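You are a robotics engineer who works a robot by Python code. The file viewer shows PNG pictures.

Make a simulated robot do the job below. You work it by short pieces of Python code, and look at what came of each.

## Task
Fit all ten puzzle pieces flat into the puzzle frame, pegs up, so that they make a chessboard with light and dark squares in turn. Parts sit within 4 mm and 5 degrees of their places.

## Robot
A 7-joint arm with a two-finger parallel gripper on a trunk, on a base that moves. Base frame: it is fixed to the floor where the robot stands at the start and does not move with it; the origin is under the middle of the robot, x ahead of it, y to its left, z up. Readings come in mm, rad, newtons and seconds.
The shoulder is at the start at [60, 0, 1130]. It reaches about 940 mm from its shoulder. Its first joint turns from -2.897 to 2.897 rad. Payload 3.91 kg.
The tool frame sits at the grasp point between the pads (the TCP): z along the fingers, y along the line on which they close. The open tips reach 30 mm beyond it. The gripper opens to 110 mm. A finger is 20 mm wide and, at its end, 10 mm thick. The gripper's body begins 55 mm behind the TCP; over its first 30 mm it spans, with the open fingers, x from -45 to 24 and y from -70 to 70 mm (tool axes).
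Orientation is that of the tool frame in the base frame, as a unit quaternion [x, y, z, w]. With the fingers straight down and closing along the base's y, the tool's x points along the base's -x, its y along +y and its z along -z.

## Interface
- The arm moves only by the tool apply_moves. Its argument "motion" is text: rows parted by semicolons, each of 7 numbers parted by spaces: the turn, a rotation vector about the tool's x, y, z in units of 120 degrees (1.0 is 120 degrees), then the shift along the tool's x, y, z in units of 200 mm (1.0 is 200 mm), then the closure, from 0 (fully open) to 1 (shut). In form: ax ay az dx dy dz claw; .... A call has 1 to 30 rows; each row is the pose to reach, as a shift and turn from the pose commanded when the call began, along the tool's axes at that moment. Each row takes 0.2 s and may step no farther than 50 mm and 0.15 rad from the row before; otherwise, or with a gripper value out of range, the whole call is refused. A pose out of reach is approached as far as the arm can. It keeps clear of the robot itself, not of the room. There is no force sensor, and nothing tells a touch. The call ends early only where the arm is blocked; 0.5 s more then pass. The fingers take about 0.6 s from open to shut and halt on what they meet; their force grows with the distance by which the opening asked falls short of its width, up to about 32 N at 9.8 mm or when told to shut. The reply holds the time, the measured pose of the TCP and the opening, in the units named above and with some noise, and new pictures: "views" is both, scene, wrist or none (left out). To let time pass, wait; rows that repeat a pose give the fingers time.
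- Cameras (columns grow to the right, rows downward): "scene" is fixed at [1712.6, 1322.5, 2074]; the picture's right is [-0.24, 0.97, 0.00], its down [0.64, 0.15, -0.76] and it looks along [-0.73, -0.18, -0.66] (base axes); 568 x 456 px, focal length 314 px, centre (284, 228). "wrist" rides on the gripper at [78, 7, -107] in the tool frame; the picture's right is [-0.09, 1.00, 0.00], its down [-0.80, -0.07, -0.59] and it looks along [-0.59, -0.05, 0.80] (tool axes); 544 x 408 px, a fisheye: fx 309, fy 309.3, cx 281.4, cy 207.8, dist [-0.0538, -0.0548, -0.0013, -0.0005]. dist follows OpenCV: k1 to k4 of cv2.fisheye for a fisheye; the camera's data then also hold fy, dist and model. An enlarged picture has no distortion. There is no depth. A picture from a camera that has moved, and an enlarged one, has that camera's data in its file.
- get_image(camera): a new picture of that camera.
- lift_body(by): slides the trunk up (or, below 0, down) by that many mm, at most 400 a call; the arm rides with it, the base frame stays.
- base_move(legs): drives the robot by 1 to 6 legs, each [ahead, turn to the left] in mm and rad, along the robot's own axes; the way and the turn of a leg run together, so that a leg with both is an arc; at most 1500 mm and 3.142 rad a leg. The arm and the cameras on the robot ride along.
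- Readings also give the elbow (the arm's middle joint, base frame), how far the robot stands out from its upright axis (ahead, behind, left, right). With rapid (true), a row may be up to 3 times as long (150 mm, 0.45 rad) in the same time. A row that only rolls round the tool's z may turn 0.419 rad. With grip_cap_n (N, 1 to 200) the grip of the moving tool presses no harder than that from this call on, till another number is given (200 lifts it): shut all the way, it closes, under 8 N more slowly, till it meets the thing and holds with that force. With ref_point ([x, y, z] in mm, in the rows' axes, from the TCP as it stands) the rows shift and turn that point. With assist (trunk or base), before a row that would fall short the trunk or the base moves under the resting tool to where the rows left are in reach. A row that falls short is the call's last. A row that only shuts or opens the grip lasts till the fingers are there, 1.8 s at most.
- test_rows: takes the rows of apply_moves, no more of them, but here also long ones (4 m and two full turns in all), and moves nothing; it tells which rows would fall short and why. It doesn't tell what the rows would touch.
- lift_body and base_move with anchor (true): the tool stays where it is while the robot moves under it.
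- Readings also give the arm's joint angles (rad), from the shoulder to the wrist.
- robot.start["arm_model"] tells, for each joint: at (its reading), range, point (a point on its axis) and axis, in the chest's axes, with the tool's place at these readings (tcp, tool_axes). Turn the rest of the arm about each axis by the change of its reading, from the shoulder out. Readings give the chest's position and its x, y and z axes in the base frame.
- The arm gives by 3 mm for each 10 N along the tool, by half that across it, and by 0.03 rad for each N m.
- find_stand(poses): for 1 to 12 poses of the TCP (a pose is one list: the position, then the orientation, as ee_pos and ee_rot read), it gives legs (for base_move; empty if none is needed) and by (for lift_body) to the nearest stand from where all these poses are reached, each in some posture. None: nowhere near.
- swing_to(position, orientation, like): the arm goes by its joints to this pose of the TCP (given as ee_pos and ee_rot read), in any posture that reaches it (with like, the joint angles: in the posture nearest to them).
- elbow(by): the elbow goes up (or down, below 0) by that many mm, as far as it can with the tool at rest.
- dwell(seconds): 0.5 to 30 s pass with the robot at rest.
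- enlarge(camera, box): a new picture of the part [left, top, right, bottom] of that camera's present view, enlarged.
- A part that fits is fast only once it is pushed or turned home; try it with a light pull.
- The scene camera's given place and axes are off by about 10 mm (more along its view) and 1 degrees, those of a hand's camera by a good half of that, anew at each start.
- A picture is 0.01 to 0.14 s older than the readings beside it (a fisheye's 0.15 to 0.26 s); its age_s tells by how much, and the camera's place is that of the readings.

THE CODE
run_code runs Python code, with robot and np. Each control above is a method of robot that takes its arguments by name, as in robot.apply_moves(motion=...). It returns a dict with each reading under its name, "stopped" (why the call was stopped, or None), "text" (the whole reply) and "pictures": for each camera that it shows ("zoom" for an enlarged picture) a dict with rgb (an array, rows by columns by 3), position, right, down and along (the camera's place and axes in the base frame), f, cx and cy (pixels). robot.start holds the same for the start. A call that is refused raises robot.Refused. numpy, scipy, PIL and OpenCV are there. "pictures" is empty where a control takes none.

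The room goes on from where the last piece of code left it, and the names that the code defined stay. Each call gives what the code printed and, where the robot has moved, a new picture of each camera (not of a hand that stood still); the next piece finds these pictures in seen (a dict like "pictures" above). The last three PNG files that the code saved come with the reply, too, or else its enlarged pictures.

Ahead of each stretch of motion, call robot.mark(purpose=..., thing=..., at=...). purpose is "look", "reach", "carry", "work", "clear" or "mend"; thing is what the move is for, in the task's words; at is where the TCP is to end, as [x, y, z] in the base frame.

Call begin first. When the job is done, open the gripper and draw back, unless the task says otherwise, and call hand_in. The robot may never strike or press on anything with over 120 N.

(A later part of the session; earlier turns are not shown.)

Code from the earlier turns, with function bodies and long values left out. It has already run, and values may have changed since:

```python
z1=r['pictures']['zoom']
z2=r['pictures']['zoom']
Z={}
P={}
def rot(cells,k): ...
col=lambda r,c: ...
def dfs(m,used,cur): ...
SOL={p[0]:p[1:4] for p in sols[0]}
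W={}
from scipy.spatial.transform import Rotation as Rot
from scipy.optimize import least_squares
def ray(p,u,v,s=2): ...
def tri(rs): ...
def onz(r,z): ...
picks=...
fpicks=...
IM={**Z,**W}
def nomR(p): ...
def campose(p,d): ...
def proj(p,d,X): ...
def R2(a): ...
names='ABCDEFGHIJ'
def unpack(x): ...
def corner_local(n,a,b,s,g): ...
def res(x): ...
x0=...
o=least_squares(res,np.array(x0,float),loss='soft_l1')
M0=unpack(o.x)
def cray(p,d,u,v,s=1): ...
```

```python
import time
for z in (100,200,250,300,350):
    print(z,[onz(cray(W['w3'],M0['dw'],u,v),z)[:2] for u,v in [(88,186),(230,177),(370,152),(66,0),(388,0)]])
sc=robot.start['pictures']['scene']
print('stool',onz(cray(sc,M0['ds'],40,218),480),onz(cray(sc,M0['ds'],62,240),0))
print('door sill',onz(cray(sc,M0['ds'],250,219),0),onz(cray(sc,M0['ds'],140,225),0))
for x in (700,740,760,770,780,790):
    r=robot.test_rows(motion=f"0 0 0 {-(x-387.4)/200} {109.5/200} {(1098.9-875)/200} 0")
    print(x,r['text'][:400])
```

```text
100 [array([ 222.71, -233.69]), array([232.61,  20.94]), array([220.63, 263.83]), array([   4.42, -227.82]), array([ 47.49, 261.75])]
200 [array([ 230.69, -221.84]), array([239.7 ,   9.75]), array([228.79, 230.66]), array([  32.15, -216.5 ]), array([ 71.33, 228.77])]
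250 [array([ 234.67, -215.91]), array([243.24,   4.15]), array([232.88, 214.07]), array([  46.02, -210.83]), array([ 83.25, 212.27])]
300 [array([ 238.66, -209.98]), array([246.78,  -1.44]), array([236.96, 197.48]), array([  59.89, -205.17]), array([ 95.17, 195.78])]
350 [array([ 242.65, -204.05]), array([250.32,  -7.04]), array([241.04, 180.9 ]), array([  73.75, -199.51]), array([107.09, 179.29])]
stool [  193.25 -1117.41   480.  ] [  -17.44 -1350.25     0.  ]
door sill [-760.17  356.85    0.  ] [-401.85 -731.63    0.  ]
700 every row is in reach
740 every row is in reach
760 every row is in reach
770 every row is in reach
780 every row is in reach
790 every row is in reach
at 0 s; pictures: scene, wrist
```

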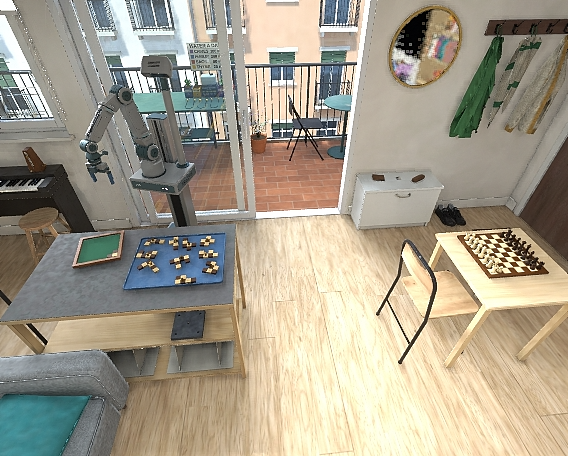

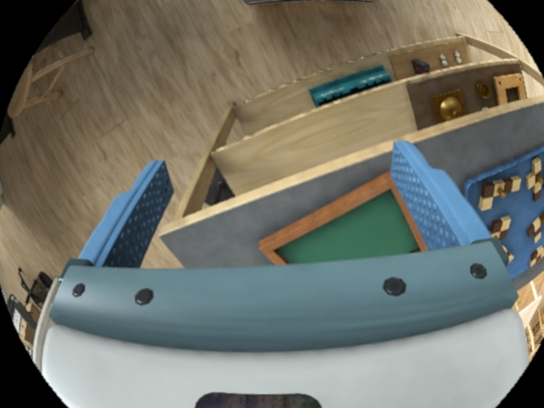

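```python
lib=r'''
import numpy as np, cv2, time
from scipy.spatial.transform import Rotation as Rot
from scipy.ndimage import map_coordinates, gaussian_filter1d
from PIL import Image
SP=['s','g','h','hi','ho','hw','hb','rp','hp','gf','one']
def lin(**k):
    v=np.zeros(len(SP))
    for a,b in k.items(): v[SP.index(a)]=b
    return v
COL=dict(L=(205,180,125),D=(70,45,35),blue=(55,90,135),green=(60,120,90),wood=(165,105,65),brass=(140,100,25),grey=(95,95,95),X=(0,0,0))
MID={k:i for i,k in enumerate(COL)}; COLS=np.array(list(COL.values()),float)
def make_piece(cells,gk='g',peg=True):
    S={(r,c) for r,c,_ in cells}; boxes=[]; edges=[]
    z0=lin(h=-1); z1=lin()
    for r,c,ch in cells:
        x0=lin(s=r-.5,**{gk:0 if (r-1,c) in S else 1}); x1=lin(s=r+.5,**{gk:0 if (r+1,c) in S else -1})
        y0=lin(s=c-.5,**{gk:0 if (r,c-1) in S else 1}); y1=lin(s=c+.5,**{gk:0 if (r,c+1) in S else -1})
        boxes.append((np.array([x0,y0,z0]),np.array([x1,y1,z1]),MID[ch]))
        for (dr,dc),a,b in [((-1,0),(x0,y0),(x0,y1)),((1,0),(x1,y0),(x1,y1)),((0,-1),(x0,y0),(x1,y0)),((0,1),(x0,y1),(x1,y1))]:
            inner=(r+dr,c+dc) in S
            if inner and dr+dc<0: continue
            edges.append((np.array([*a,z1]),np.array([*b,z1]),'in' if inner else 'top',7))
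            if not inner: edges.append((np.array([*a,z0]),np.array([*b,z0]),'bot',4))
        for sx,x in((-1,x0),(1,x1)):
            for sy,y in((-1,y0),(1,y1)):
                if (r+sx,c) in S and (r,c+sy) in S: continue
                edges.append((np.array([x,y,z0]),np.array([x,y,z1]),'ver',2))
    return dict(boxes=boxes,edges=edges,peg=peg)
def make_frame():
    boxes=[];edges=[];i=lin(hi=1);o=lin(ho=1);zt=lin();zf=lin(hw=-1);zb=lin(hb=-1)
    for lo,hi_ in [((-o,-o),(-i,o)),((i,-o),(o,o)),((-i,-o),(i,-i)),((-i,i),(i,o))]:
        boxes.append((np.array([*lo,zb]),np.array([*hi_,zt]),MID['wood']))
    boxes.append((np.array([-i,-i,zb]),np.array([i,i,zf]),MID['green']))
    for k,z,t in[(i,zt,'top'),(o,zt,'top'),(i,zf,'bot'),(o,zb,'bot')]:
        c=[(-k,-k),(k,-k),(k,k),(-k,k)]
        for j in range(4): edges.append((np.array([*c[j],z]),np.array([*c[(j+1)%4],z]),t,50 if t=='top' else 25))
    return dict(boxes=boxes,edges=edges,peg=False)
def nomR(p):
    R=np.stack([p['right'],p['down'],p['along']],1).astype(float)
    u,_,vt=np.linalg.svd(R); return u@vt
def rv(v): return cv2.Rodrigues(np.array(v,float)/1000)[0]
def Rz(a): return np.array([[np.cos(a),-np.sin(a),0],[np.sin(a),np.cos(a),0],[0,0,1.]])
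class World:
    def __init__(s,P):
        s.G={n:make_piece(P[n]) for n in P}
        s.G['#']=make_piece([(3.5,3.5,'L'),(2.5,3.5,'D'),(3.5,2.5,'D')],'gf',False)
        s.G['fr']=make_frame(); s.x={}; s.prior={}; s.views={}
    def add(s,k,val,sig,mean=None):
        s.x[k]=np.atleast_1d(np.array(val,float)); m=s.x[k].copy() if mean is None else np.atleast_1d(np.array(mean,float))
        s.prior[k]=(m,np.broadcast_to(np.array(sig,float),m.shape).copy())
    def cam(s,v,x):
        d=x['dw' if v['cam']=='wrist' else 'ds']; R=v['R0']; o=v['o0']
        if v['cam']=='wrist':
            Rt,pt=s.tool(v,x); R=Rt@s.Rm; o=pt+Rt@s.pm
        return o+R@d[:3],R@rv(d[3:])
    def tool(s,v,x):
        e=x['e:'+v['id']]; return rv(e[3:])@v['Rt'],v['pt']+e[:3]
    # an object instance: (geometry name, kind, key)
    def pose(s,ob,v,x):
        n,kind,key=ob
        if kind=='tray': p=x[key]; return Rz(p[2]/1000),np.array([p[0],p[1],x['zt'][0]])
        if kind=='hand':
            p=x[key]; Rt,pt=s.tool(v,x)
            return Rt@np.diag([-1.,1,-1])@rv([p[3],p[4],0])@Rz(p[5]/1000),pt+Rt@p[:3]
        f=x['fr']; Rf=Rz(f[2]/1000); pf=np.array([f[0],f[1],f[3]])
        if kind=='frame': return Rf,pf
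        if kind=='fixed': return Rf,pf+Rf@np.array([0,0,x['zb'][0]])
        if kind=='board':
            p=x[key]; return Rf@rv([p[3],p[4],0])@Rz(p[5]/1000),pf+Rf@np.array([p[0],p[1],p[2]+x['zb'][0]])
    def deps(s,ob):
        n,kind,key=ob
        return dict(tray=[key,'zt'],hand=[key],frame=['fr'],fixed=['fr','zb'],board=['fr','zb',key])[kind]
    def th(s,x): return np.append(x['shape'],1.)
    def cast(s,v,o,D):
        x=s.x; th=s.th(x); N=len(D); tb=np.full(N,1e9); mat=np.full(N,MID['grey']); oid=np.full(N,-1); face=np.full(N,2)
        # tray floor
        zf=x['zt'][0]-th[2]-.05; t=(zf-o[2])/np.minimum(D[:,2],-1e-6); X=o+D*t[:,None]
        tb=t.copy(); mat[(-0.325*X[:,0]+0.946*X[:,1])>-40]=MID['blue']
        tb[mat!=MID['blue']]+=30
        def box(ol,Dl,lo,hi,m,i):
            with np.errstate(divide='ignore',invalid='ignore'):
                a=(lo-ol)/Dl;b=(hi-ol)/Dl
            mn=np.minimum(a,b); t0=mn.max(1);t1=np.maximum(a,b).min(1)
            k=(t0<=t1)&(t0>0)&(t0<tb); tb[k]=t0[k];mat[k]=m;oid[k]=i;face[k]=mn.argmax(1)[k]
        for i,ob in enumerate(v['obs']):
            R,p=s.pose(ob,v,x); ol=(o-p)@R; Dl=D@R; G=s.G[ob[0]]
            for lo,hi,m in G['boxes']: box(ol,Dl,lo@th,hi@th,m,i)
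            if G['peg']:
                rp,hp=th[7],th[8]; A=(Dl[:,:2]**2).sum(1)+1e-12;B=Dl[:,:2]@ol[:2];C=ol[:2]@ol[:2]-rp*rp
                q=B*B-A*C; sq=np.sqrt(np.maximum(q,0)); ta=(hp-ol[2])/Dl[:,2]; tz=(0-ol[2])/Dl[:,2]
                t0=np.maximum((-B-sq)/A,np.minimum(ta,tz)); t1=np.minimum((-B+sq)/A,np.maximum(ta,tz))
                k=(q>0)&(t0<=t1)&(t0>0)&(t0<tb); tb[k]=t0[k];mat[k]=MID['brass'];oid[k]=i;face[k]=0
        if v['cam']=='wrist':
            Rt,pt=s.tool(v,x); ol=(o-pt)@Rt; Dl=D@Rt; w=v['w']/2
            for lo,hi in [((-13,w-2,-60),(13,w+13,32)),((-13,-w-13,-60),(13,-w+2,32)),((-15,w-2,-60),(15,w+20,12)),((-15,-w-20,-60),(15,-w+2,12)),((-45,-85,-85),(26,85,-53))]:
                box(ol,Dl,np.array(lo,float),np.array(hi,float),MID['X'],-2)
        return tb,mat,oid,face
    def samples(s,ob,v,o):
        G=s.G[ob[0]]
        if 'B' not in G:
            B=[];T=[];K=[]
            for a,b,k,n in G['edges']:
                for t in (np.linspace(.14,.86,n) if 2<n<10 else np.linspace(.3,.7,n) if n==2 else np.linspace(.03,.97,n)):
                    B.append(a*(1-t)+b*t);T.append(b-a);K.append(k)
            G['B'],G['T'],G['K']=np.array(B),np.array(T),np.array(K)
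        B,T,K=G['B'],G['T'],G['K']
        if G['peg']:
            R,p=s.pose(ob,v,s.x); ol=(o-p)@R; a0=np.arctan2(ol[1],ol[0]); da=np.arccos(min(1,s.x['shape'][7]/np.hypot(*ol[:2]))); b=[];t=[]
            for a in(a0+da,a0-da):
                for z in(.2,.4,.6,.8): b.append([lin(rp=np.cos(a)),lin(rp=np.sin(a)),lin(hp=z)]);t.append([lin(),lin(),lin(one=1)])
            for a,z in[(a0+np.pi+d,1) for d in(-.6,-.2,.2,.6)]+[(a0+d,0) for d in(-.6,-.2,.2,.6)]:
                b.append([lin(rp=np.cos(a)),lin(rp=np.sin(a)),lin(hp=z)]);t.append([lin(one=-np.sin(a)),lin(one=np.cos(a)),lin()])
            B=np.concatenate([B,b]);T=np.concatenate([T,t]);K=np.concatenate([K,['peg']*len(b)])
        return B,T,K
    def match(s,v,rng_mm):
        x=s.x; th=s.th(x); o,R=s.cam(v,x); C=[]
        pts=[]
        for i,ob in enumerate(v['obs']):
            if ob[0] in v.get('skip',()): continue
            B,T,K=s.samples(ob,v,o); Ro,p=s.pose(ob,v,x)
            q=((B@th)@Ro.T+p-o)@R; t=((T@th)@Ro.T)@R; t/=np.linalg.norm(t,axis=1)[:,None]
            ok=q[:,2]>30; u=q[:,:2]/q[:,2:]; q2=q+t*.1; tg=q2[:,:2]/q2[:,2:]-u; tg/=np.linalg.norm(tg,axis=1)[:,None]+1e-15
            best=np.full(len(u),-1); bf=np.zeros(len(u))
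            for j,im in enumerate(v['ims']):
                H,Wd=im['rgb'].shape[:2]; uu=u*im['f']+[im['cx'],im['cy']]; mg=6+rng_mm*im['f']/np.maximum(q[:,2],30)
                k=ok&(uu[:,0]>mg)&(uu[:,0]<Wd-mg)&(uu[:,1]>mg)&(uu[:,1]<H-mg)&(im['f']>bf); best[k]=j;bf[k]=im['f']
            k=best>=0
            if k.any(): pts.append((np.full(k.sum(),i),B[k],K[k],q[k],u[k],tg[k],best[k]))
        if not pts: v['C']=[]; return
        oi,B,K,q,u,tg,best=[np.concatenate(a) for a in zip(*pts)]
        nr=np.stack([-tg[:,1],tg[:,0]],1); dist=np.linalg.norm(q,axis=1); N=len(u)
        eps=(0.12/q[:,2])[:,None]; e2=((0.6 if v['cam']=='wrist' else 1.5)/q[:,2])[:,None]
        uu=np.concatenate([u-nr*eps,u+nr*eps,u-nr*e2,u+nr*e2]); D=np.c_[uu,np.ones(4*N)]; D/=np.linalg.norm(D,axis=1)[:,None]
        tb,mat,oid,face=[a.reshape(4,N) for a in s.cast(v,o,D@R.T)]
        near=np.minimum(tb[0],tb[1])
        vis=(np.abs(near-dist)<np.where(K=='peg',4,1.2))&((oid[0]==oi)|(oid[1]==oi))&(mat[0]!=mat[1])&(mat!=MID['X']).all(0)&(mat[0]==mat[2])&(mat[1]==mat[3])
        dc=COLS[mat[1]]-COLS[mat[0]]; vis&=np.linalg.norm(dc,axis=1)>55
        dc/=np.linalg.norm(dc,axis=1)[:,None]+1e-9
        um=np.zeros((N,2)); good=np.zeros(N,bool); amp=np.zeros(N)
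        for j,im in enumerate(v['ims']):
            k=np.where(vis&(best==j))[0]
            if not len(k): continue
            f=im['f']; rp=np.maximum(rng_mm*f/q[k,2],2.); L=int(np.ceil(rp.max()))+5; ss=np.arange(-L,L+.01,.5)
            c=u[k]*f+[im['cx']-.5,im['cy']-.5]
            xy=c[:,None,None,:]+ss[None,:,None,None]*nr[k][:,None,None,:]+np.array([-2,-1,0,1,2.])[None,None,:,None]*tg[k][:,None,None,:]
            pr=np.stack([map_coordinates(im['rgb'][...,ch].astype(np.float32),[xy[...,1],xy[...,0]],order=1,mode='nearest').mean(2) for ch in range(3)],-1)
            gr=gaussian_filter1d((pr*dc[k][:,None,:]).sum(-1),1.6,axis=1,order=1)*2
            pk=(gr[:,1:-1]>=gr[:,:-2])&(gr[:,1:-1]>gr[:,2:])&(np.abs(ss[1:-1])[None]<=rp[:,None])
            sc=np.where(pk,gr[:,1:-1]*(1-.4*(ss[1:-1][None]/rp[:,None])**2),-1); a=sc.argmax(1)+1; ar=np.arange(len(k))
            g0,g1,g2=gr[ar,a-1],gr[ar,a],gr[ar,a+1]; off=ss[a]+.25*(g0-g2)/np.minimum(g0-2*g1+g2,-1e-6)
            good[k]=sc.max(1)>4; amp[k]=g1; um[k]=u[k]+nr[k]*(off/f)[:,None]
        ff=np.array([im['f'] for im in v['ims']])[best]
        sig=np.hypot(.4/ff,.12/q[:,2])*np.where(K=='bot',2.5,np.where(K=='peg',3,np.where(K=='in',1,1.3)))*np.where(amp<10,1.6,1)*2
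        v['C']=[dict(ob=v['obs'][i],B=B[k],um=um[k],nr=nr[k],sig=sig[k],K=K[k],z=q[k,2],m=np.stack([mat[0][k],mat[1][k]],1)) for i in np.unique(oi) for k in [good&(oi==i)] if k.sum()>3]
        v['nvis']=int(vis.sum())
    def resid(s,v,c,x):
        o,R=s.cam(v,x); Ro,p=s.pose(c['ob'],v,x); q=((c['B']@s.th(x))@Ro.T+p-o)@R
        return ((q[:,:2]/q[:,2:]-c['um'])*c['nr']).sum(1)/c['sig']
    def solve(s,vids,free=None,it=4,soft=1.):
        vs=[s.views[i] for i in vids]; keys=[]
        def dp(v,c): return (['dw','e:'+v['id']] if v['cam']=='wrist' else ['ds'])+['shape']+s.deps(c['ob'])
        for v in vs:
            for c in v['C']:
                for k in dp(v,c):
                    if k not in keys and (free is None or free(k)): keys.append(k)
        ix={};n=0
        for k in keys: ix[k]=np.arange(n,n+len(s.x[k]));n+=len(s.x[k])
        J0={}
        for itn in range(it):
            H=np.zeros((n,n));b=np.zeros(n)
            for k in keys:
                m,sg=s.prior[k]; H[ix[k],ix[k]]+=1/sg**2; b[ix[k]]+=(s.x[k]-m)/sg**2
            for v in vs:
                for ci,c in enumerate(v['C']):
                    r=s.resid(v,c,s.x); kk=[k for k in dp(v,c) if k in ix]
                    if not kk: continue
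                    if (v['id'],ci) not in J0:
                        J=[]
                        for k in kk:
                            for j in range(len(s.x[k])):
                                s.x[k][j]+=1e-3; J.append((s.resid(v,c,s.x)-r)/1e-3); s.x[k][j]-=1e-3
                        J0[v['id'],ci]=np.array(J).T
                    J=J0[v['id'],ci]; w=1/(1+(r/soft)**2); I=np.concatenate([ix[k] for k in kk])
                    H[np.ix_(I,I)]+=J.T@(J*w[:,None]); b[I]+=J.T@(w*r)
            d=-np.linalg.solve(H,b)
            for k in keys: s.x[k]+=d[ix[k]]
        cov=np.linalg.inv(H); s.sd={k:np.sqrt(np.diag(cov)[ix[k]]) for k in keys}
    def fit(s,new,allv=None,rngs=(3,1.5,.8),free=None):
        for r in rngs:
            for i in new: s.match(s.views[i],r*(1 if s.views[i]['cam']=='wrist' else 1.5))
            s.solve(allv or new,free,soft=max(1,r*2.))
    def report(s,vid):
        v=s.views[vid]; out=[]
        for c in v['C']:
            e=s.resid(v,c,s.x)*c['sig']*c['z']; out.append(f"{c['ob'][0]}:{len(e)}/{np.median(np.abs(e)):.2f}")
        print(vid,'vis',v.get('nvis'),' '.join(out))
    def draw(s,vid,j,fn,scale=2):
        v=s.views[vid]; im=v['ims'][j]; a=cv2.resize(im['rgb'],None,fx=scale,fy=scale,interpolation=cv2.INTER_CUBIC).copy(); o,R=s.cam(v,s.x); th=s.th(s.x)
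        pj=lambda u:(u*im['f']+[im['cx'],im['cy']])*scale-.5
        for ob in v['obs']:
            Ro,p=s.pose(ob,v,s.x)
            for A,B,k,_ in s.G[ob[0]]['edges']:
                if k in('top','in'):
                    q=((np.array([A,B])@th)@Ro.T+p-o)@R
                    if (q[:,2]>20).all():
                        w=pj(q[:,:2]/q[:,2:])
                        if np.abs(w).max()<2e4: w=(w*16).astype(int); cv2.line(a,tuple(map(int,w[0])),tuple(map(int,w[1])),(255,0,255),1,cv2.LINE_AA,4)
        for c in v.get('C',[]):
            for w,r in zip(pj(c['um']),s.resid(v,c,s.x)):
                if np.abs(w).max()<5e3: cv2.circle(a,(int(w[0]*16),int(w[1]*16)),24,(0,255,0) if abs(r)<1.5 else (255,0,0),-1,cv2.LINE_AA,4)
        Image.fromarray(a).save(fn)
    def addview(s,vid,cam,ims,obs,w=110,esig=(.4,.4,.4,1.5,1.5,1.5)):
        p=ims[0]; v=dict(id=vid,cam=cam,ims=ims,obs=list(obs),w=w,R0=nomR(p),o0=np.array(p['position'],float),C=[])
        if cam=='wrist':
            v['Rt']=v['R0']@s.Rm.T; v['pt']=v['o0']-v['Rt']@s.pm; s.add('e:'+vid,np.zeros(6),esig)
        s.views[vid]=v; return v
'''
open('lib.py','w').write(lib); exec(lib)
Wd=World(P)
Rt0=Rot.from_quat(robot.start['ee_rot']).as_matrix(); p0=robot.start['pictures']['wrist']
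Wd.Rm=Rt0.T@nomR(p0); Wd.pm=Rt0.T@(p0['position']-np.array(robot.start['ee_pos']))
print(Wd.Rm,Wd.pm)
Wd.add('ds',M0['ds'],[10,10,15,14,14,14],np.zeros(6)); Wd.add('dw',M0['dw'],[4,4,5,7,7,7],np.zeros(6))
Wd.add('shape',[M0['s'],.5,12,M0['hi'],M0['ho'],10,17,5.5,20,.2],[3,1,4,10,10,5,5,2,5,1])
Wd.add('zt',M0['zt'],50); Wd.add('zb',2,3); Wd.add('fr',[*M0['fr'][:2],M0['fr'][2]*1000,M0['zf']],100)
for n in names: Wd.add('t'+n,M0['pp'][n]*[1,1,1000],100)
OBS={n:(n,'tray','t'+n) for n in names}; OBS['fr']=('fr','frame',None); OBS['#']=('#','fixed',None)
Wd.addview('s0','scene',[Z['a'],Z['b'],Z['c'],Z['f']],OBS.values())
Wd.addview('w0','wrist',[W['w1'],W['w2']],OBS.values())
t=time.time(); Wd.fit(['s0','w0'],rngs=(2,2,1.5,1)); print(time.time()-t)
for k in ['ds','dw','shape','zt','zb','fr']: print(k,Wd.x[k],Wd.sd[k])
Wd.report('s0');Wd.report('w0')
Wd.draw('s0',0,'o1.png');Wd.draw('s0',3,'o2.png');Wd.draw('w0',1,'o3.png')
```

```text
[[-0.09 -0.8  -0.59]
 [ 1.   -0.07 -0.05]
 [-0.   -0.59  0.8 ]] [  77.1    6.6 -107.2]
1.81455397605896
ds [-1.87 -8.19 -6.86 14.96  3.95  6.07] [ 8.5   5.78 12.5   0.76  3.32  2.96]
dw [ 0.45 -0.47  2.    7.22 -0.6  -2.87] [3.92 3.91 4.54 2.13 2.99 3.74]
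shape [ 25.94   0.5   11.65 104.16 119.72   9.93  17.31   5.8   17.18   1.22] [0.17 0.05 0.15 0.68 0.79 0.57 0.59 0.15 0.35 0.54]
zt [844.18] [5.01]
zb [1.78] [0.37]
fr [690.45  -4.93 522.58 848.25] [4.47 3.87 4.43 5.02]
s0 vis 1664 A:109/0.10 B:106/0.13 C:124/0.14 D:118/0.11 E:143/0.10 F:138/0.09 G:128/0.11 H:133/0.10 I:146/0.09 J:127/0.12 fr:287/0.04 #:17/0.06
w0 vis 445 A:121/0.16 B:105/0.11 C:38/0.12 E:23/0.11 H:74/0.09 fr:71/0.03
at 0 s; pictures: o1.png, o2.png, o3.png
```

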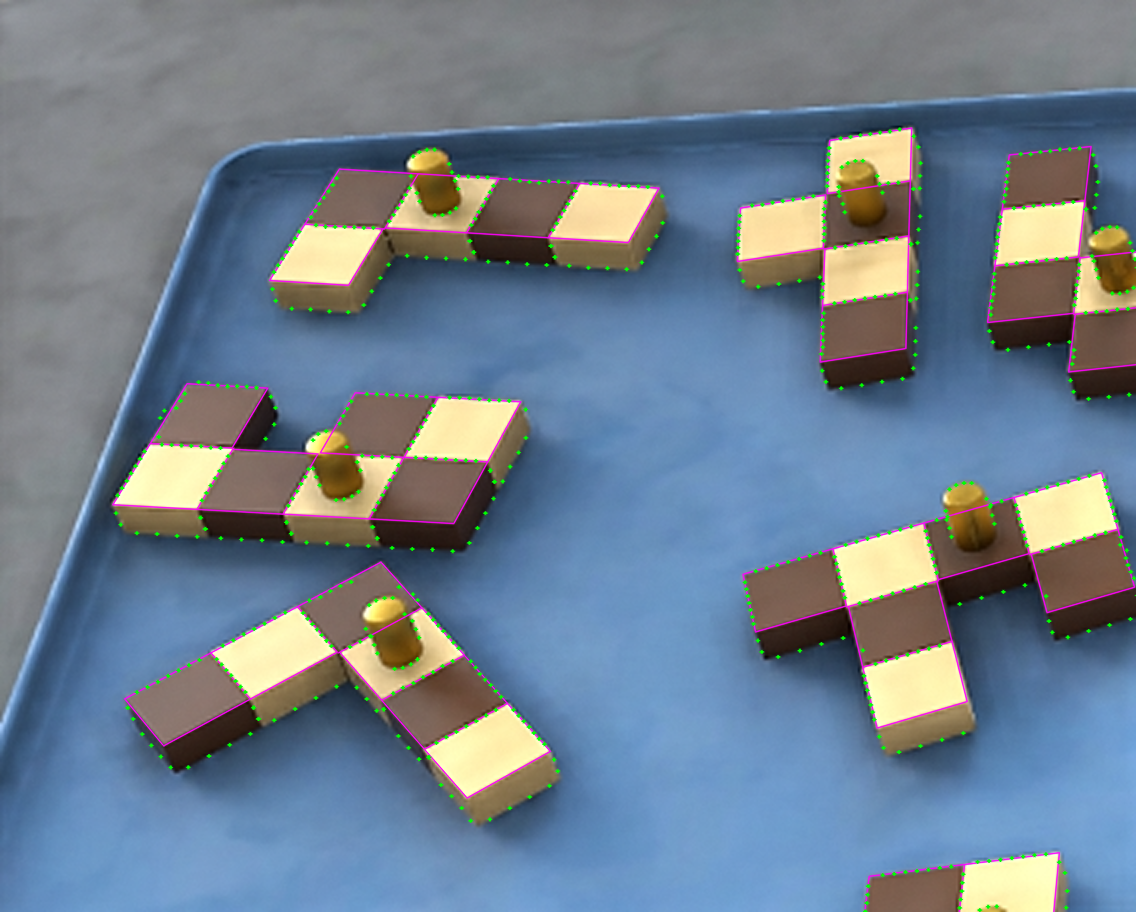

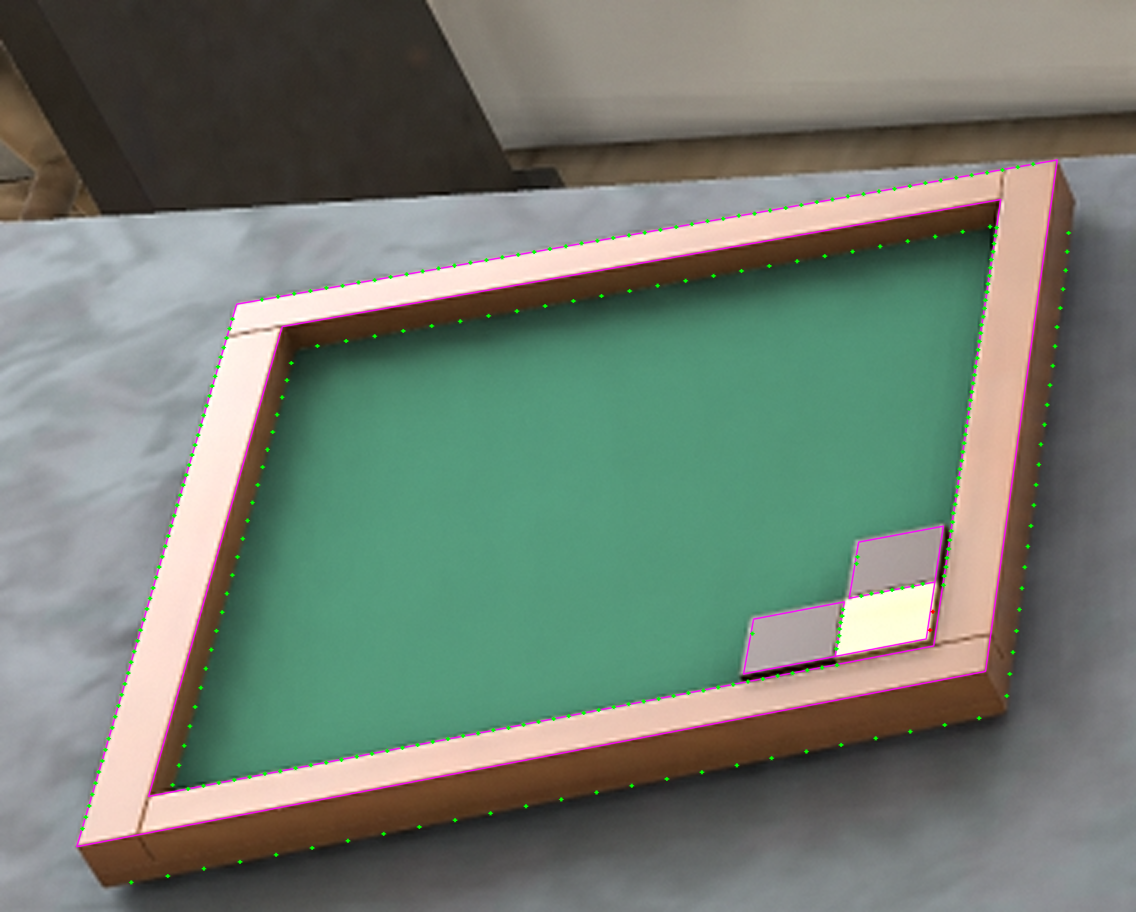

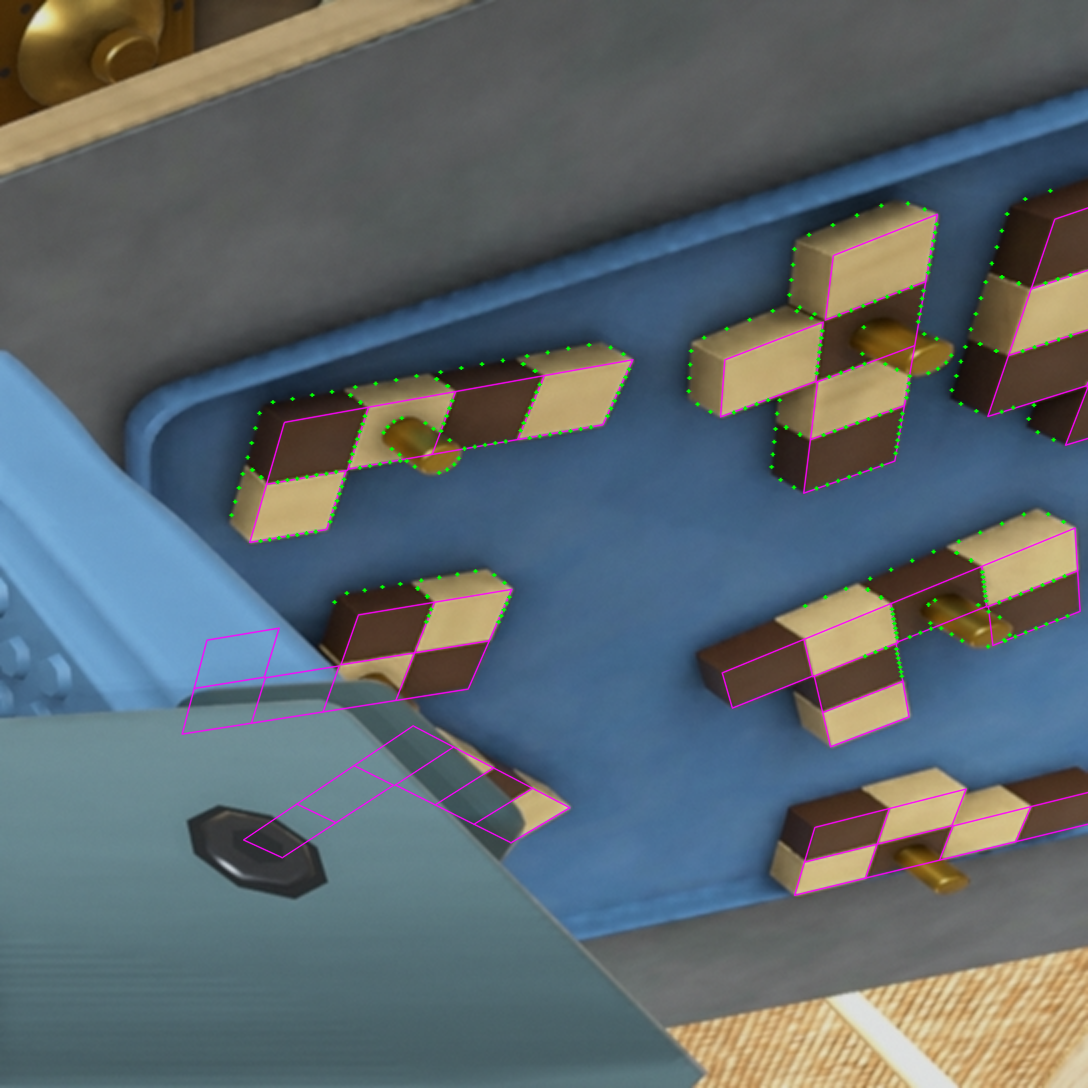

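```python
def show(r): print({k:v for k,v in r.items() if k not in('pictures','text','chest axes')})
nv=np.array([np.cos(.331),np.sin(.331)]); tv=np.array([-nv[1],nv[0]])
hand_end=(198+387.4)*nv+(200-109.5)*tv
robot.mark(purpose='reach',thing='puzzle pieces on the tray',at=[float(hand_end[0]),float(hand_end[1]),1099.])
r=robot.base_move(legs=[[0,1.914],[313,-1.581]]); show(r); last=r
print('planned',198*nv+200*tv)
```

```text
{'stopped': None, 'clock': 8.8, 'ee_pos': [526.8, 277.4, 1099.0], 'ee_rot': [-0.163, 0.987, 0.0, 0.001], 'grip_width': 110.2, 'joint angles': [0.194, 0.054, -0.136, 2.243, 0.01, 0.846, -0.335], 'elbow': [237.0, 277.4, 1508.6], 'trunk travel left (down, up)': [-575.0, 35.0], 'robot x, y, heading': [122.1, 256.2, 0.324], 'stands out': [443.0, 255.0, 258.0, 258.0], 'chest position': [125.7, 255.4, 1130.0], 'cut short': 'leg 2'}
planned [122.25 253.49]
at 9 s; pictures: scene, wrist
```

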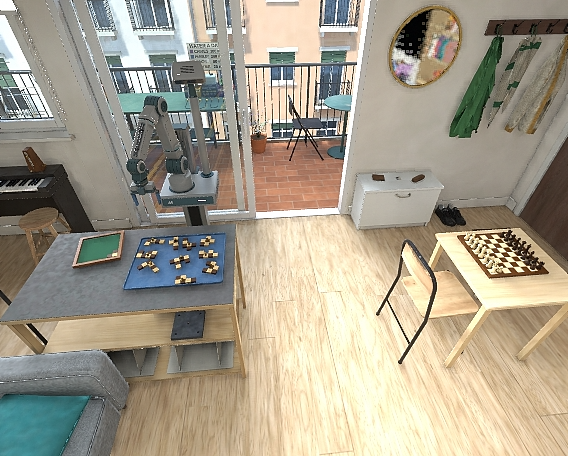

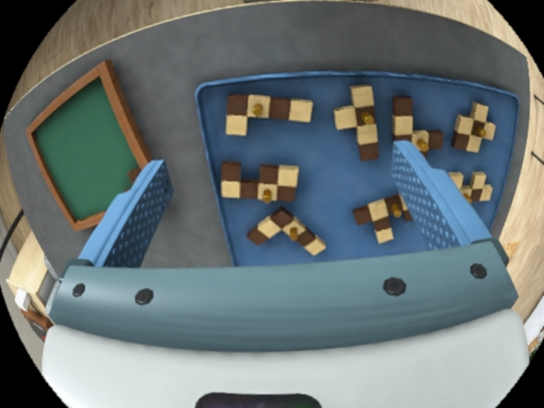

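```python
print(last['text'])
def grab(boxes,cam='wrist'):
    return [robot.enlarge(camera=cam,box=b)['pictures']['zoom'] for b in boxes]
ims=grab([[210,70,340,200],[210,150,340,280],[325,75,435,185],[400,85,500,215],[340,165,440,265],[20,55,150,160],[20,130,150,240]])
for im in ims: print(im['position'],im['along'].tolist(),im['f'],im['age_s'])
v=Wd.addview('w1','wrist',ims,OBS.values(),esig=(1.5,1.5,1,2,2,4))
print(v['pt'],Rot.from_matrix(v['Rt']).as_quat().round(4).tolist())
Wd.fit(['w1'],['s0','w0','w1'],rngs=(6,4,2,1))
Wd.fit(['s0','w0','w1'],rngs=(1,))
def rep(keys=('ds','dw','shape','zt','zb','fr')):
    for k in keys: print(k,Wd.x[k],Wd.sd.get(k))
rep(); print(Wd.x['e:w0'],Wd.x['e:w1'])
for i in Wd.views: Wd.report(i)
Wd.draw('w1',0,'o1.png');Wd.draw('w1',3,'o2.png');Wd.draw('w1',5,'o3.png')
```

```text
clock: 8.8
ee_pos: [526.8, 277.4, 1099.0]
ee_rot: [-0.163, 0.987, 0.0, 0.001]
grip_width: 110.2
joint angles: [0.194, 0.054, -0.136, 2.243, 0.01, 0.846, -0.335]
elbow: [237.0, 277.4, 1508.6]
trunk travel left (down, up): [-575.0, 35.0]
robot x, y, heading: [122.1, 256.2, 0.324]
stands out: [443.0, 255.0, 258.0, 258.0]
chest position: [125.7, 255.4, 1130.0]
chest axes: [[0.9466, 0.3223, -0.0004], [-0.3223, 0.9466, 0.0], [0.0003, 0.0001, 1.0]]
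cut short: leg 2
[ 453.1  257.1 1206.4] [0.5762, 0.1415, -0.8049] 1152.1 0.238
[ 453.1  257.1 1206.4] [0.5762, 0.1415, -0.8049] 1242.5 0.238
[ 453.1  257.1 1206.4] [0.5762, 0.1415, -0.8049] 1152.1 0.238
[ 453.1  257.1 1206.4] [0.5762, 0.1415, -0.8049] 851.2 0.238
[ 453.1  257.1 1206.4] [0.5762, 0.1415, -0.8049] 1378.7 0.238
[ 453.1  257.1 1206.4] [0.5762, 0.1415, -0.8049] 275.3 0.238
[ 453.1  257.1 1206.4] [0.5762, 0.1415, -0.8049] 548.2 0.238
[ 528.14  275.75 1099.16] [-0.1646, 0.9864, -0.0006, -0.0002]
ds [-8.36 -4.9  -7.27 14.85  6.83  9.08] [6.88 5.06 9.05 0.59 2.49 2.13]
dw [ 3.99  0.8   2.76  7.16 -2.52  0.57] [3.31 3.55 4.3  1.53 2.22 2.83]
shape [ 25.86   0.44  11.55 103.87 119.52   9.81  17.07   5.79  17.18   0.74] [0.11 0.03 0.12 0.44 0.51 0.36 0.42 0.1  0.28 0.34]
zt [845.36] [4.65]
zb [1.72] [0.29]
fr [691.75  -3.46 518.39 849.45] [4.35 3.71 3.32 4.65]
[ 0.08 -0.04 -0.01 -0.44  0.27 -0.39] [-1.21  0.78 -0.01  0.52  0.34  1.86]
s0 vis 1660 A:109/0.12 B:106/0.13 C:124/0.12 D:118/0.11 E:142/0.11 F:135/0.08 G:128/0.11 H:132/0.09 I:143/0.09 J:127/0.12 fr:283/0.06 #:16/0.06
w0 vis 431 A:123/0.14 B:105/0.11 C:38/0.09 E:15/0.09 H:74/0.08 fr:63/0.03
w1 vis 1068 A:123/0.09 B:105/0.09 C:102/0.09 D:128/0.08 E:148/0.09 F:73/0.09 G:119/0.07 H:59/0.05 fr:192/0.03 #:5/0.24
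at 9 s; pictures: o1.png, o2.png, o3.png
```

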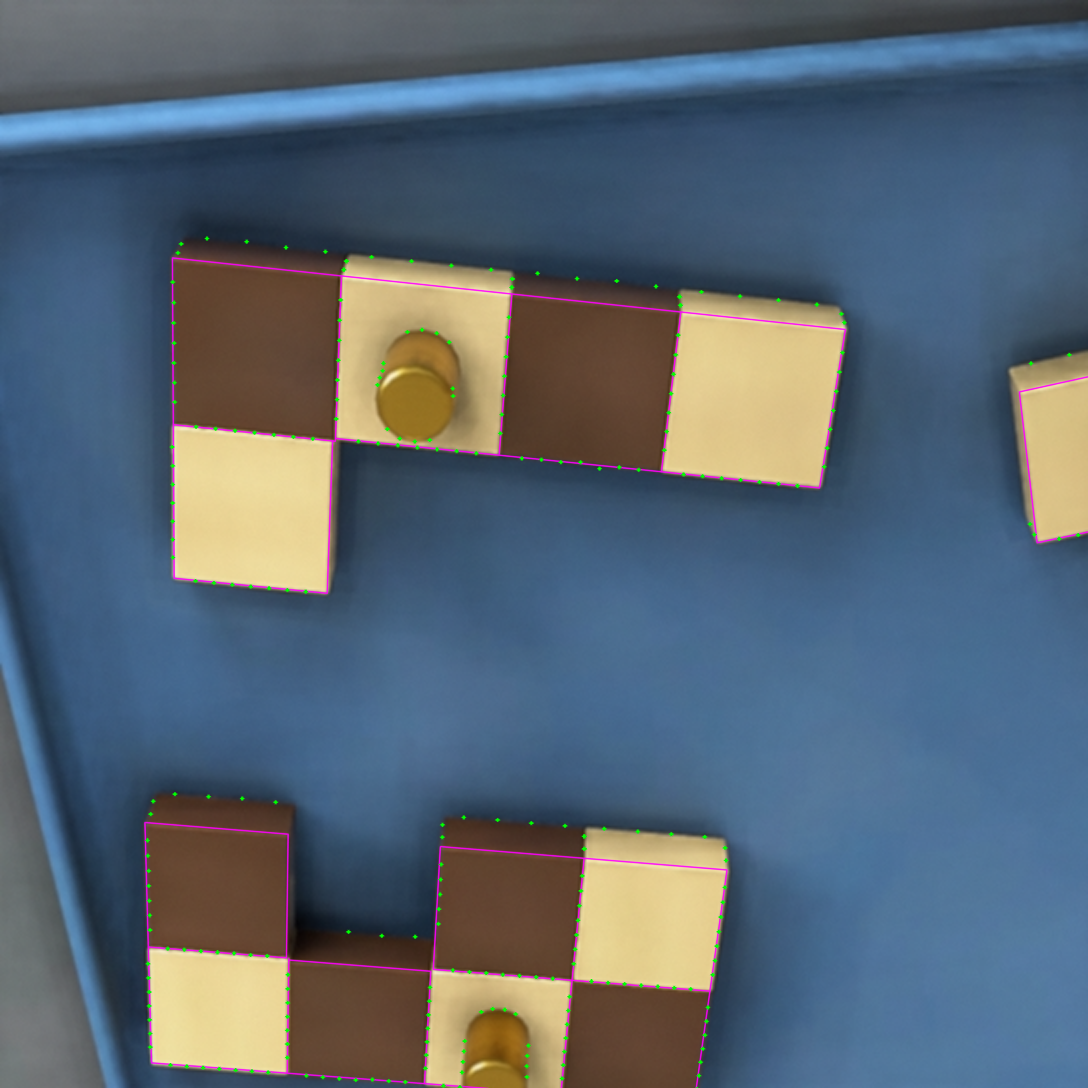

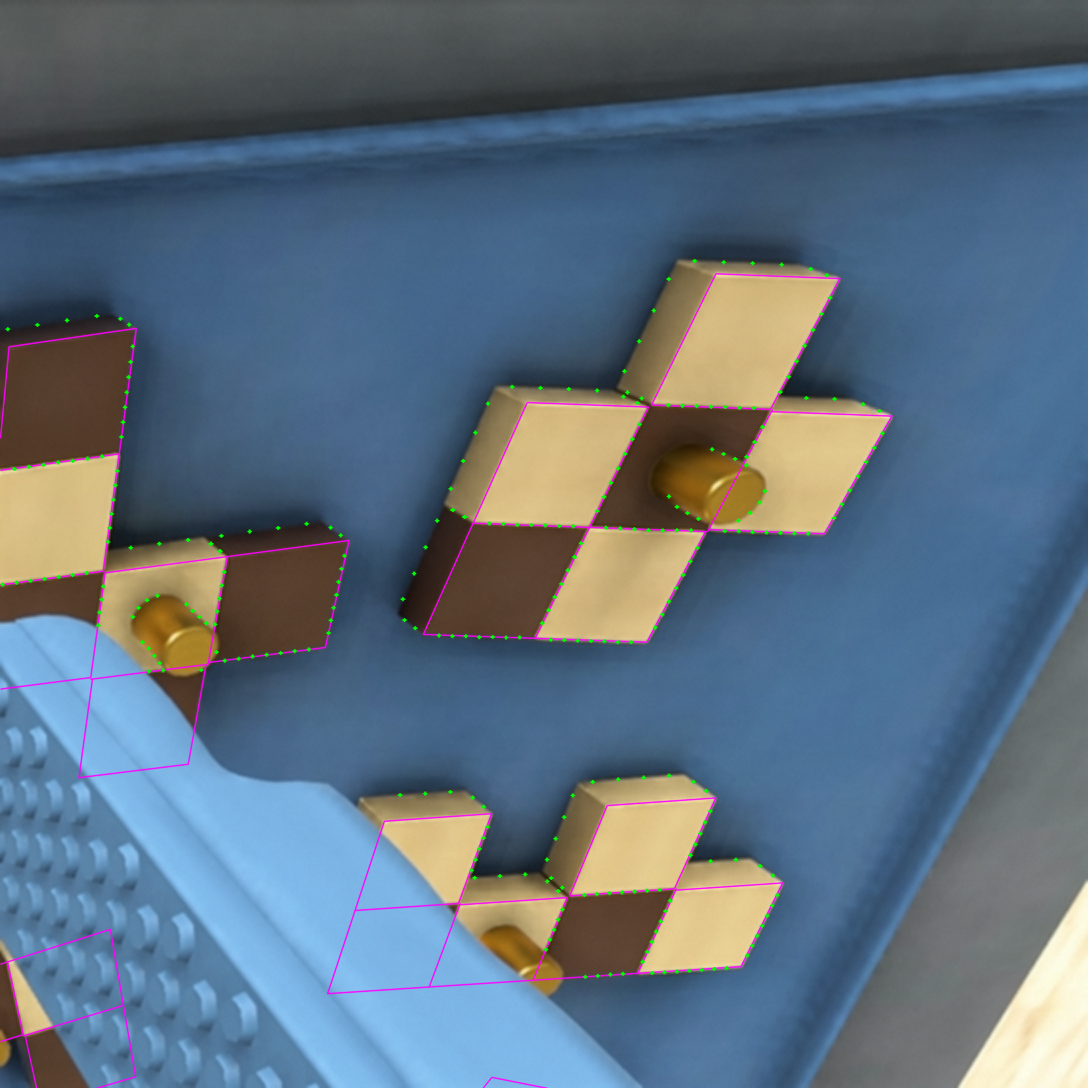

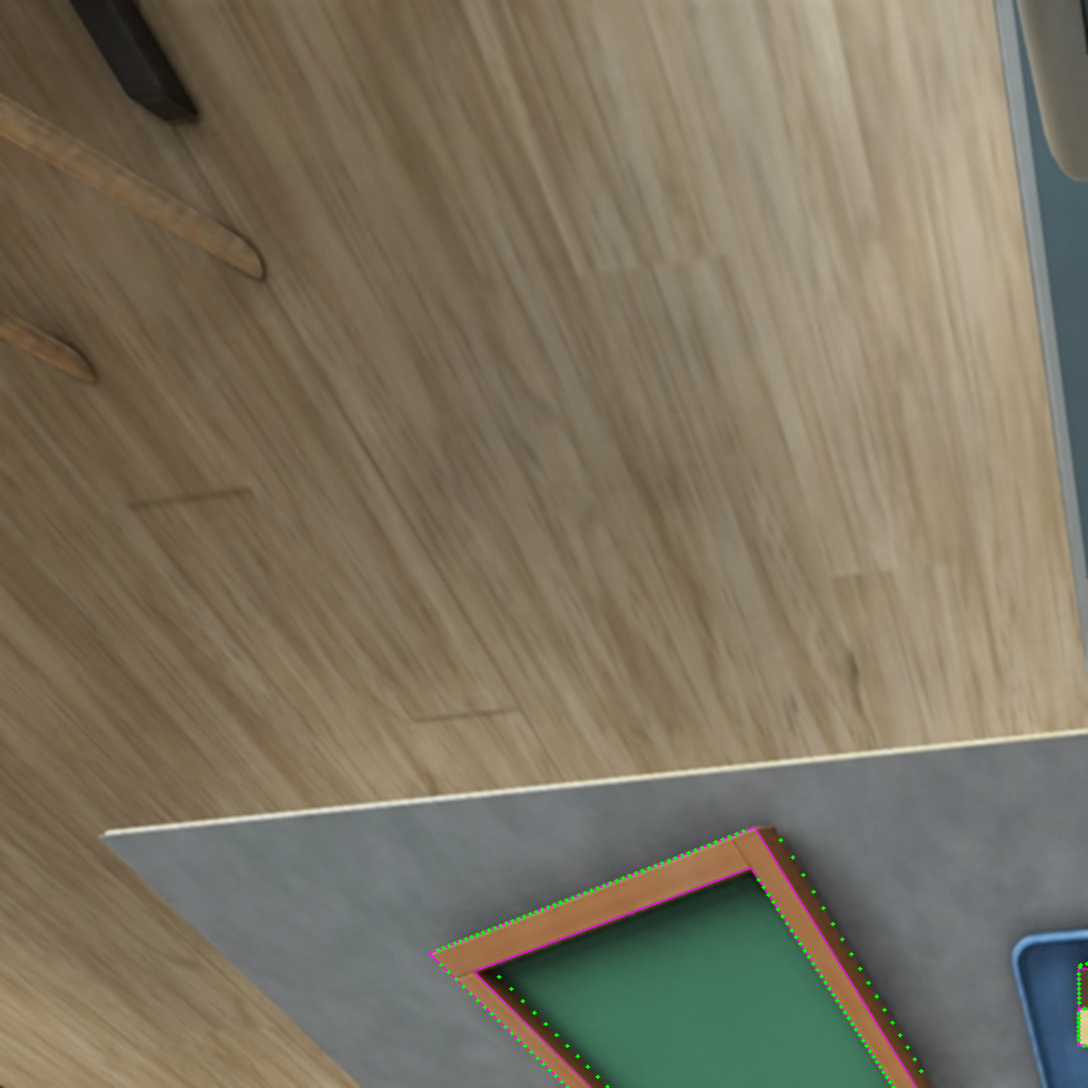

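```python
FT=grab([[125,150,195,220],[375,130,445,200]])
for i,im in enumerate(FT):
    a=cv2.resize(im['rgb'],None,fx=2,fy=2,interpolation=cv2.INTER_CUBIC).copy()
    d=Wd.x['dw']; R=Wd.Rm@rv(d[3:]); o=Wd.pm+Wd.Rm@d[:3]
    for sx in(-10,10):
        for y in(55.1,65.1):
            q=(np.array([sx,y*(2*i-1),30])-o)@R; u=(q[:2]/q[2]*im['f']+[im['cx'],im['cy']])*2
            cv2.circle(a,(int(u[0]),int(u[1])),4,(255,0,0),-1); print(i,sx,y,u)
    Image.fromarray(a).save(f'o{i+1}.png')
```

```text
0 -10 55.1 [845.55 703.3 ]
0 -10 65.1 [619.6  720.67]
0 10 55.1 [696.74 287.96]
0 10 65.1 [453.84 308.16]
1 -10 55.1 [ 70.06 777.  ]
1 -10 65.1 [300.99 759.25]
1 10 55.1 [121.56 354.55]
1 10 65.1 [371.41 333.77]
at 9 s; pictures: o1.png, o2.png
```

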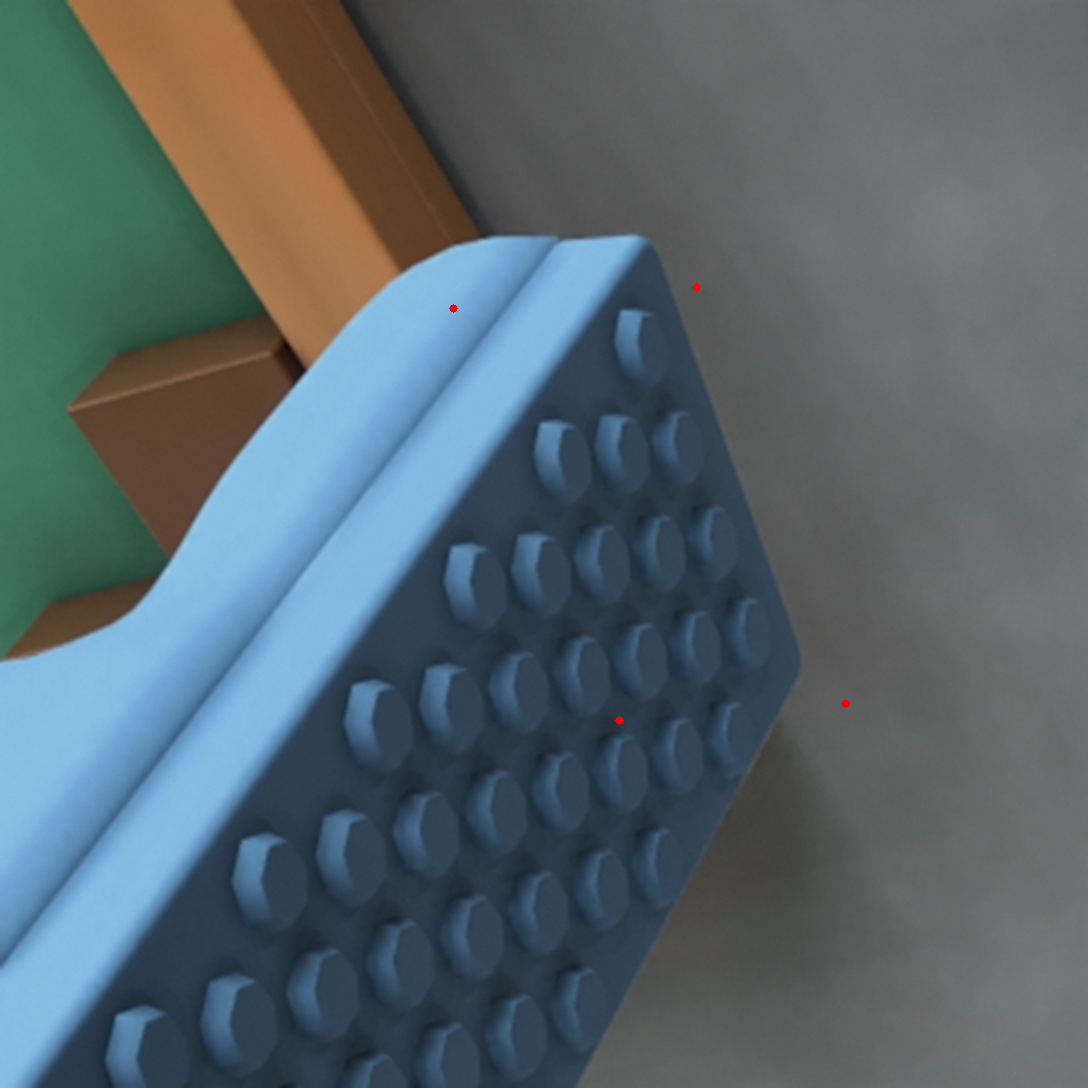

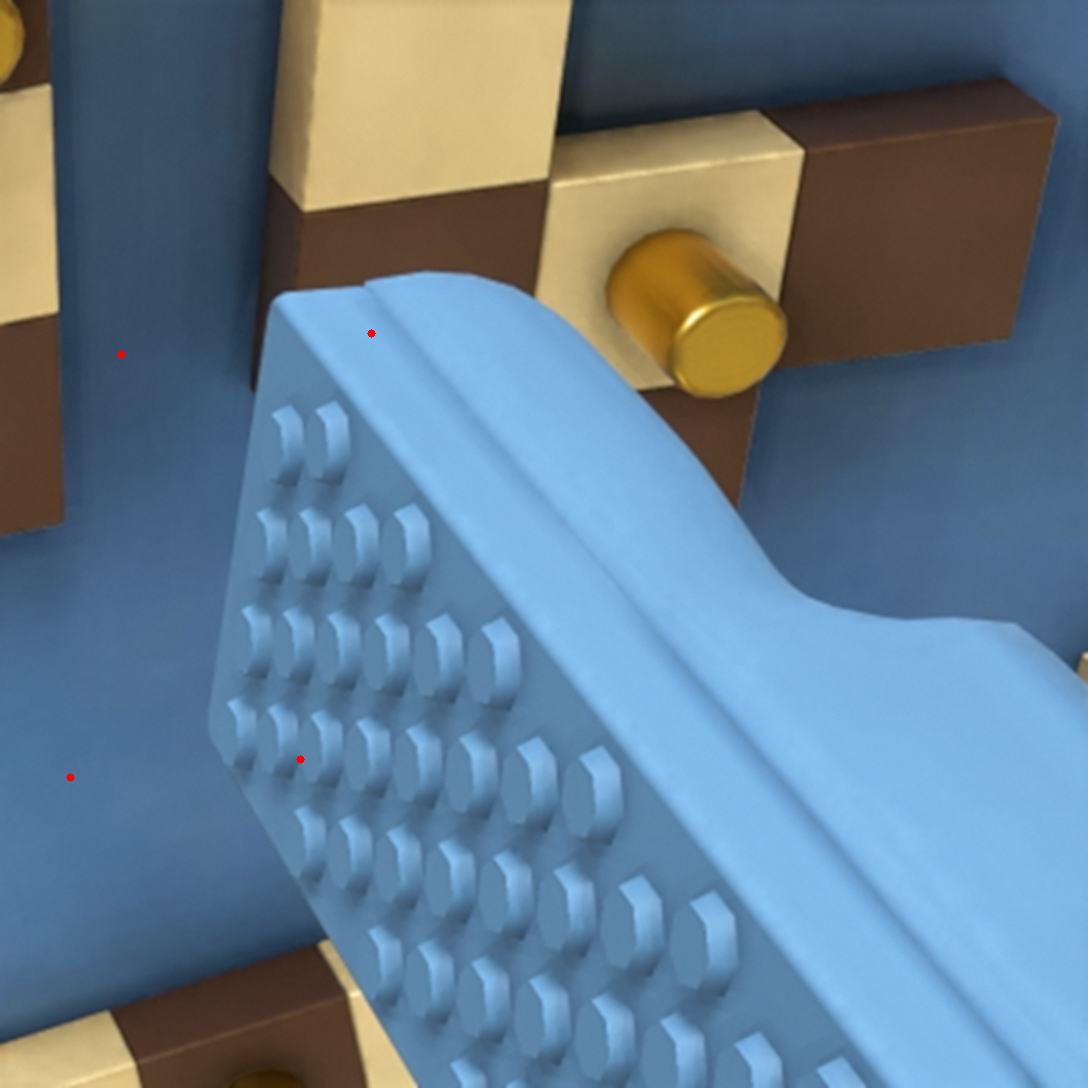

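```python
lib=lib.replace("            d=-np.linalg.solve(H,b)\n","""            for kk,fn in getattr(s,'extra',[]):
                kk=[k for k in kk if k in ix]
                if not kk: continue
                r=fn(s.x); J=[]
                for k in kk:
                    for j in range(len(s.x[k])):
                        s.x[k][j]+=1e-3; J.append((fn(s.x)-r)/1e-3); s.x[k][j]-=1e-3
                J=np.array(J).T; I=np.concatenate([ix[k] for k in kk]); H[np.ix_(I,I)]+=J.T@J; b[I]+=J.T@r
            d=-np.linalg.solve(H,b)
""").replace("        ix={};n=0\n","""        for kk,fn in getattr(s,'extra',[]):
            for k in kk:
                if k not in keys and (free is None or free(k)): keys.append(k)
        ix={};n=0
""").replace("((-45,-85,-85),(26,85,-53))","((-45,-80,-85),(25,80,-54))")
def reload_lib():
    open('lib.py','w').write(lib); exec(lib,globals()); Wd.__class__=World
reload_lib()
Wd.add('tip',[.8,10,30],[.6,.3,.5])
TIPS=[(FT[0],110.2,-1,1,648,234),(FT[0],110.2,-1,-1,804,664),(FT[1],110.2,1,1,274,294),(FT[1],110.2,1,-1,207,727)]
def tipres(x):
    d=x['dw']; R=Wd.Rm@rv(d[3:]); o=Wd.pm+Wd.Rm@d[:3]; out=[]; t=x['tip']
    for im,w,sy,sx,u,v in TIPS:
        q=(np.array([sx*t[1],sy*(w/2+t[0]),t[2]])-o)@R
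        out+=list((q[:2]/q[2]-(np.array([u,v])/2-[im['cx'],im['cy']])/im['f'])*q[2]/.25)
    return np.array(out)
Wd.extra=[(['dw','tip'],tipres)]
Wd.fit(['s0','w0','w1'],rngs=(1,1)); rep(('ds','dw','shape','zt','zb','fr','tip')); print(tipres(Wd.x),Wd.x['e:w0'],Wd.x['e:w1'])
wrap=lambda a:(a+np.pi)%(2*np.pi)-np.pi
sh=np.array([125.7,255.4])+60*np.array([np.cos(.328),np.sin(.328)])
def slot(n):
    k,r,c=SOL[n]; f=Wd.x['fr']; s=Wd.x['shape'][0]
    return f[:2]+R2(f[2]/1000)@np.array([r-3.5,c-3.5])*s, f[2]/1000+k*np.pi/2
for n in names:
    t=Wd.x['t'+n]; p,a=slot(n); az0=np.arctan2(*(t[:2]-sh)[::-1]); az1=np.arctan2(*(p-sh)[::-1]); dl=wrap(a-t[2]/1000)
    print(n,t,'reach',round(np.linalg.norm(t[:2]-sh)),round(np.linalg.norm(p-sh)),'az %.2f %.2f  turn %.2f  j7 change %.2f'%(az0,az1,dl,dl-az1+az0))
```

```text
ds [ -5.66   1.7  -12.13  14.77   5.41   7.85] [4.77 2.83 6.74 0.6  1.7  1.44]
dw [ 1.76  1.9   9.74  6.94 -1.71 -0.78] [0.3  0.44 1.47 1.54 1.67 1.61]
shape [ 25.95   0.44  11.59 104.26 119.9    9.91  17.21   5.83  17.21   1.1 ] [0.09 0.03 0.12 0.38 0.46 0.39 0.46 0.1  0.28 0.62]
zt [839.23] [1.98]
zb [1.71] [0.31]
fr [697.94  -5.37 520.17 843.31] [1.6  0.81 2.26 1.98]
tip [ 1.28  9.79 29.94] [0.54 0.15 0.5 ]
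[ 0.14  0.18  0.02  0.05 -0.25 -0.53  0.04  0.33] [ 0.11 -0.02 -0.01 -0.41  0.27 -0.57] [-1.78  0.36  0.03  0.63  0.51  2.13]
A [573.91 260.53 140.61] reach 392 619 az -0.04 -0.46  turn -2.76  j7 change -2.34
B [549.04 391.82 464.7 ] reach 385 591 az 0.31 -0.63  turn 0.06  j7 change 0.99
C [559.01 481.41 386.56] reach 430 591 az 0.50 -0.53  turn 1.70  j7 change 2.73
D [502.39 570.98 207.91] reach 436 498 az 0.75 -0.54  turn -2.83  j7 change -1.54
E [691.68 298.47 152.23] reach 510 649 az 0.05 -0.62  turn -1.20  j7 change -0.53
F [616.27 610.37 328.14] reach 548 576 az 0.66 -0.40  turn -1.38  j7 change -0.32
G [748.28 351.69 999.31] reach 571 698 az 0.14 -0.49  turn 2.66  j7 change 3.28
H [669.33 490.09 643.77] reach 532 519 az 0.42 -0.38  turn -1.69  j7 change -0.89
I [691.78 675.87  20.88] reach 648 544 az 0.67 -0.59  turn -2.64  j7 change -1.39
J [815.21 572.55 395.64] reach 699 634 az 0.44 -0.42  turn -3.02  j7 change -2.16
at 9 s; pictures: none, as the robot has not moved
```

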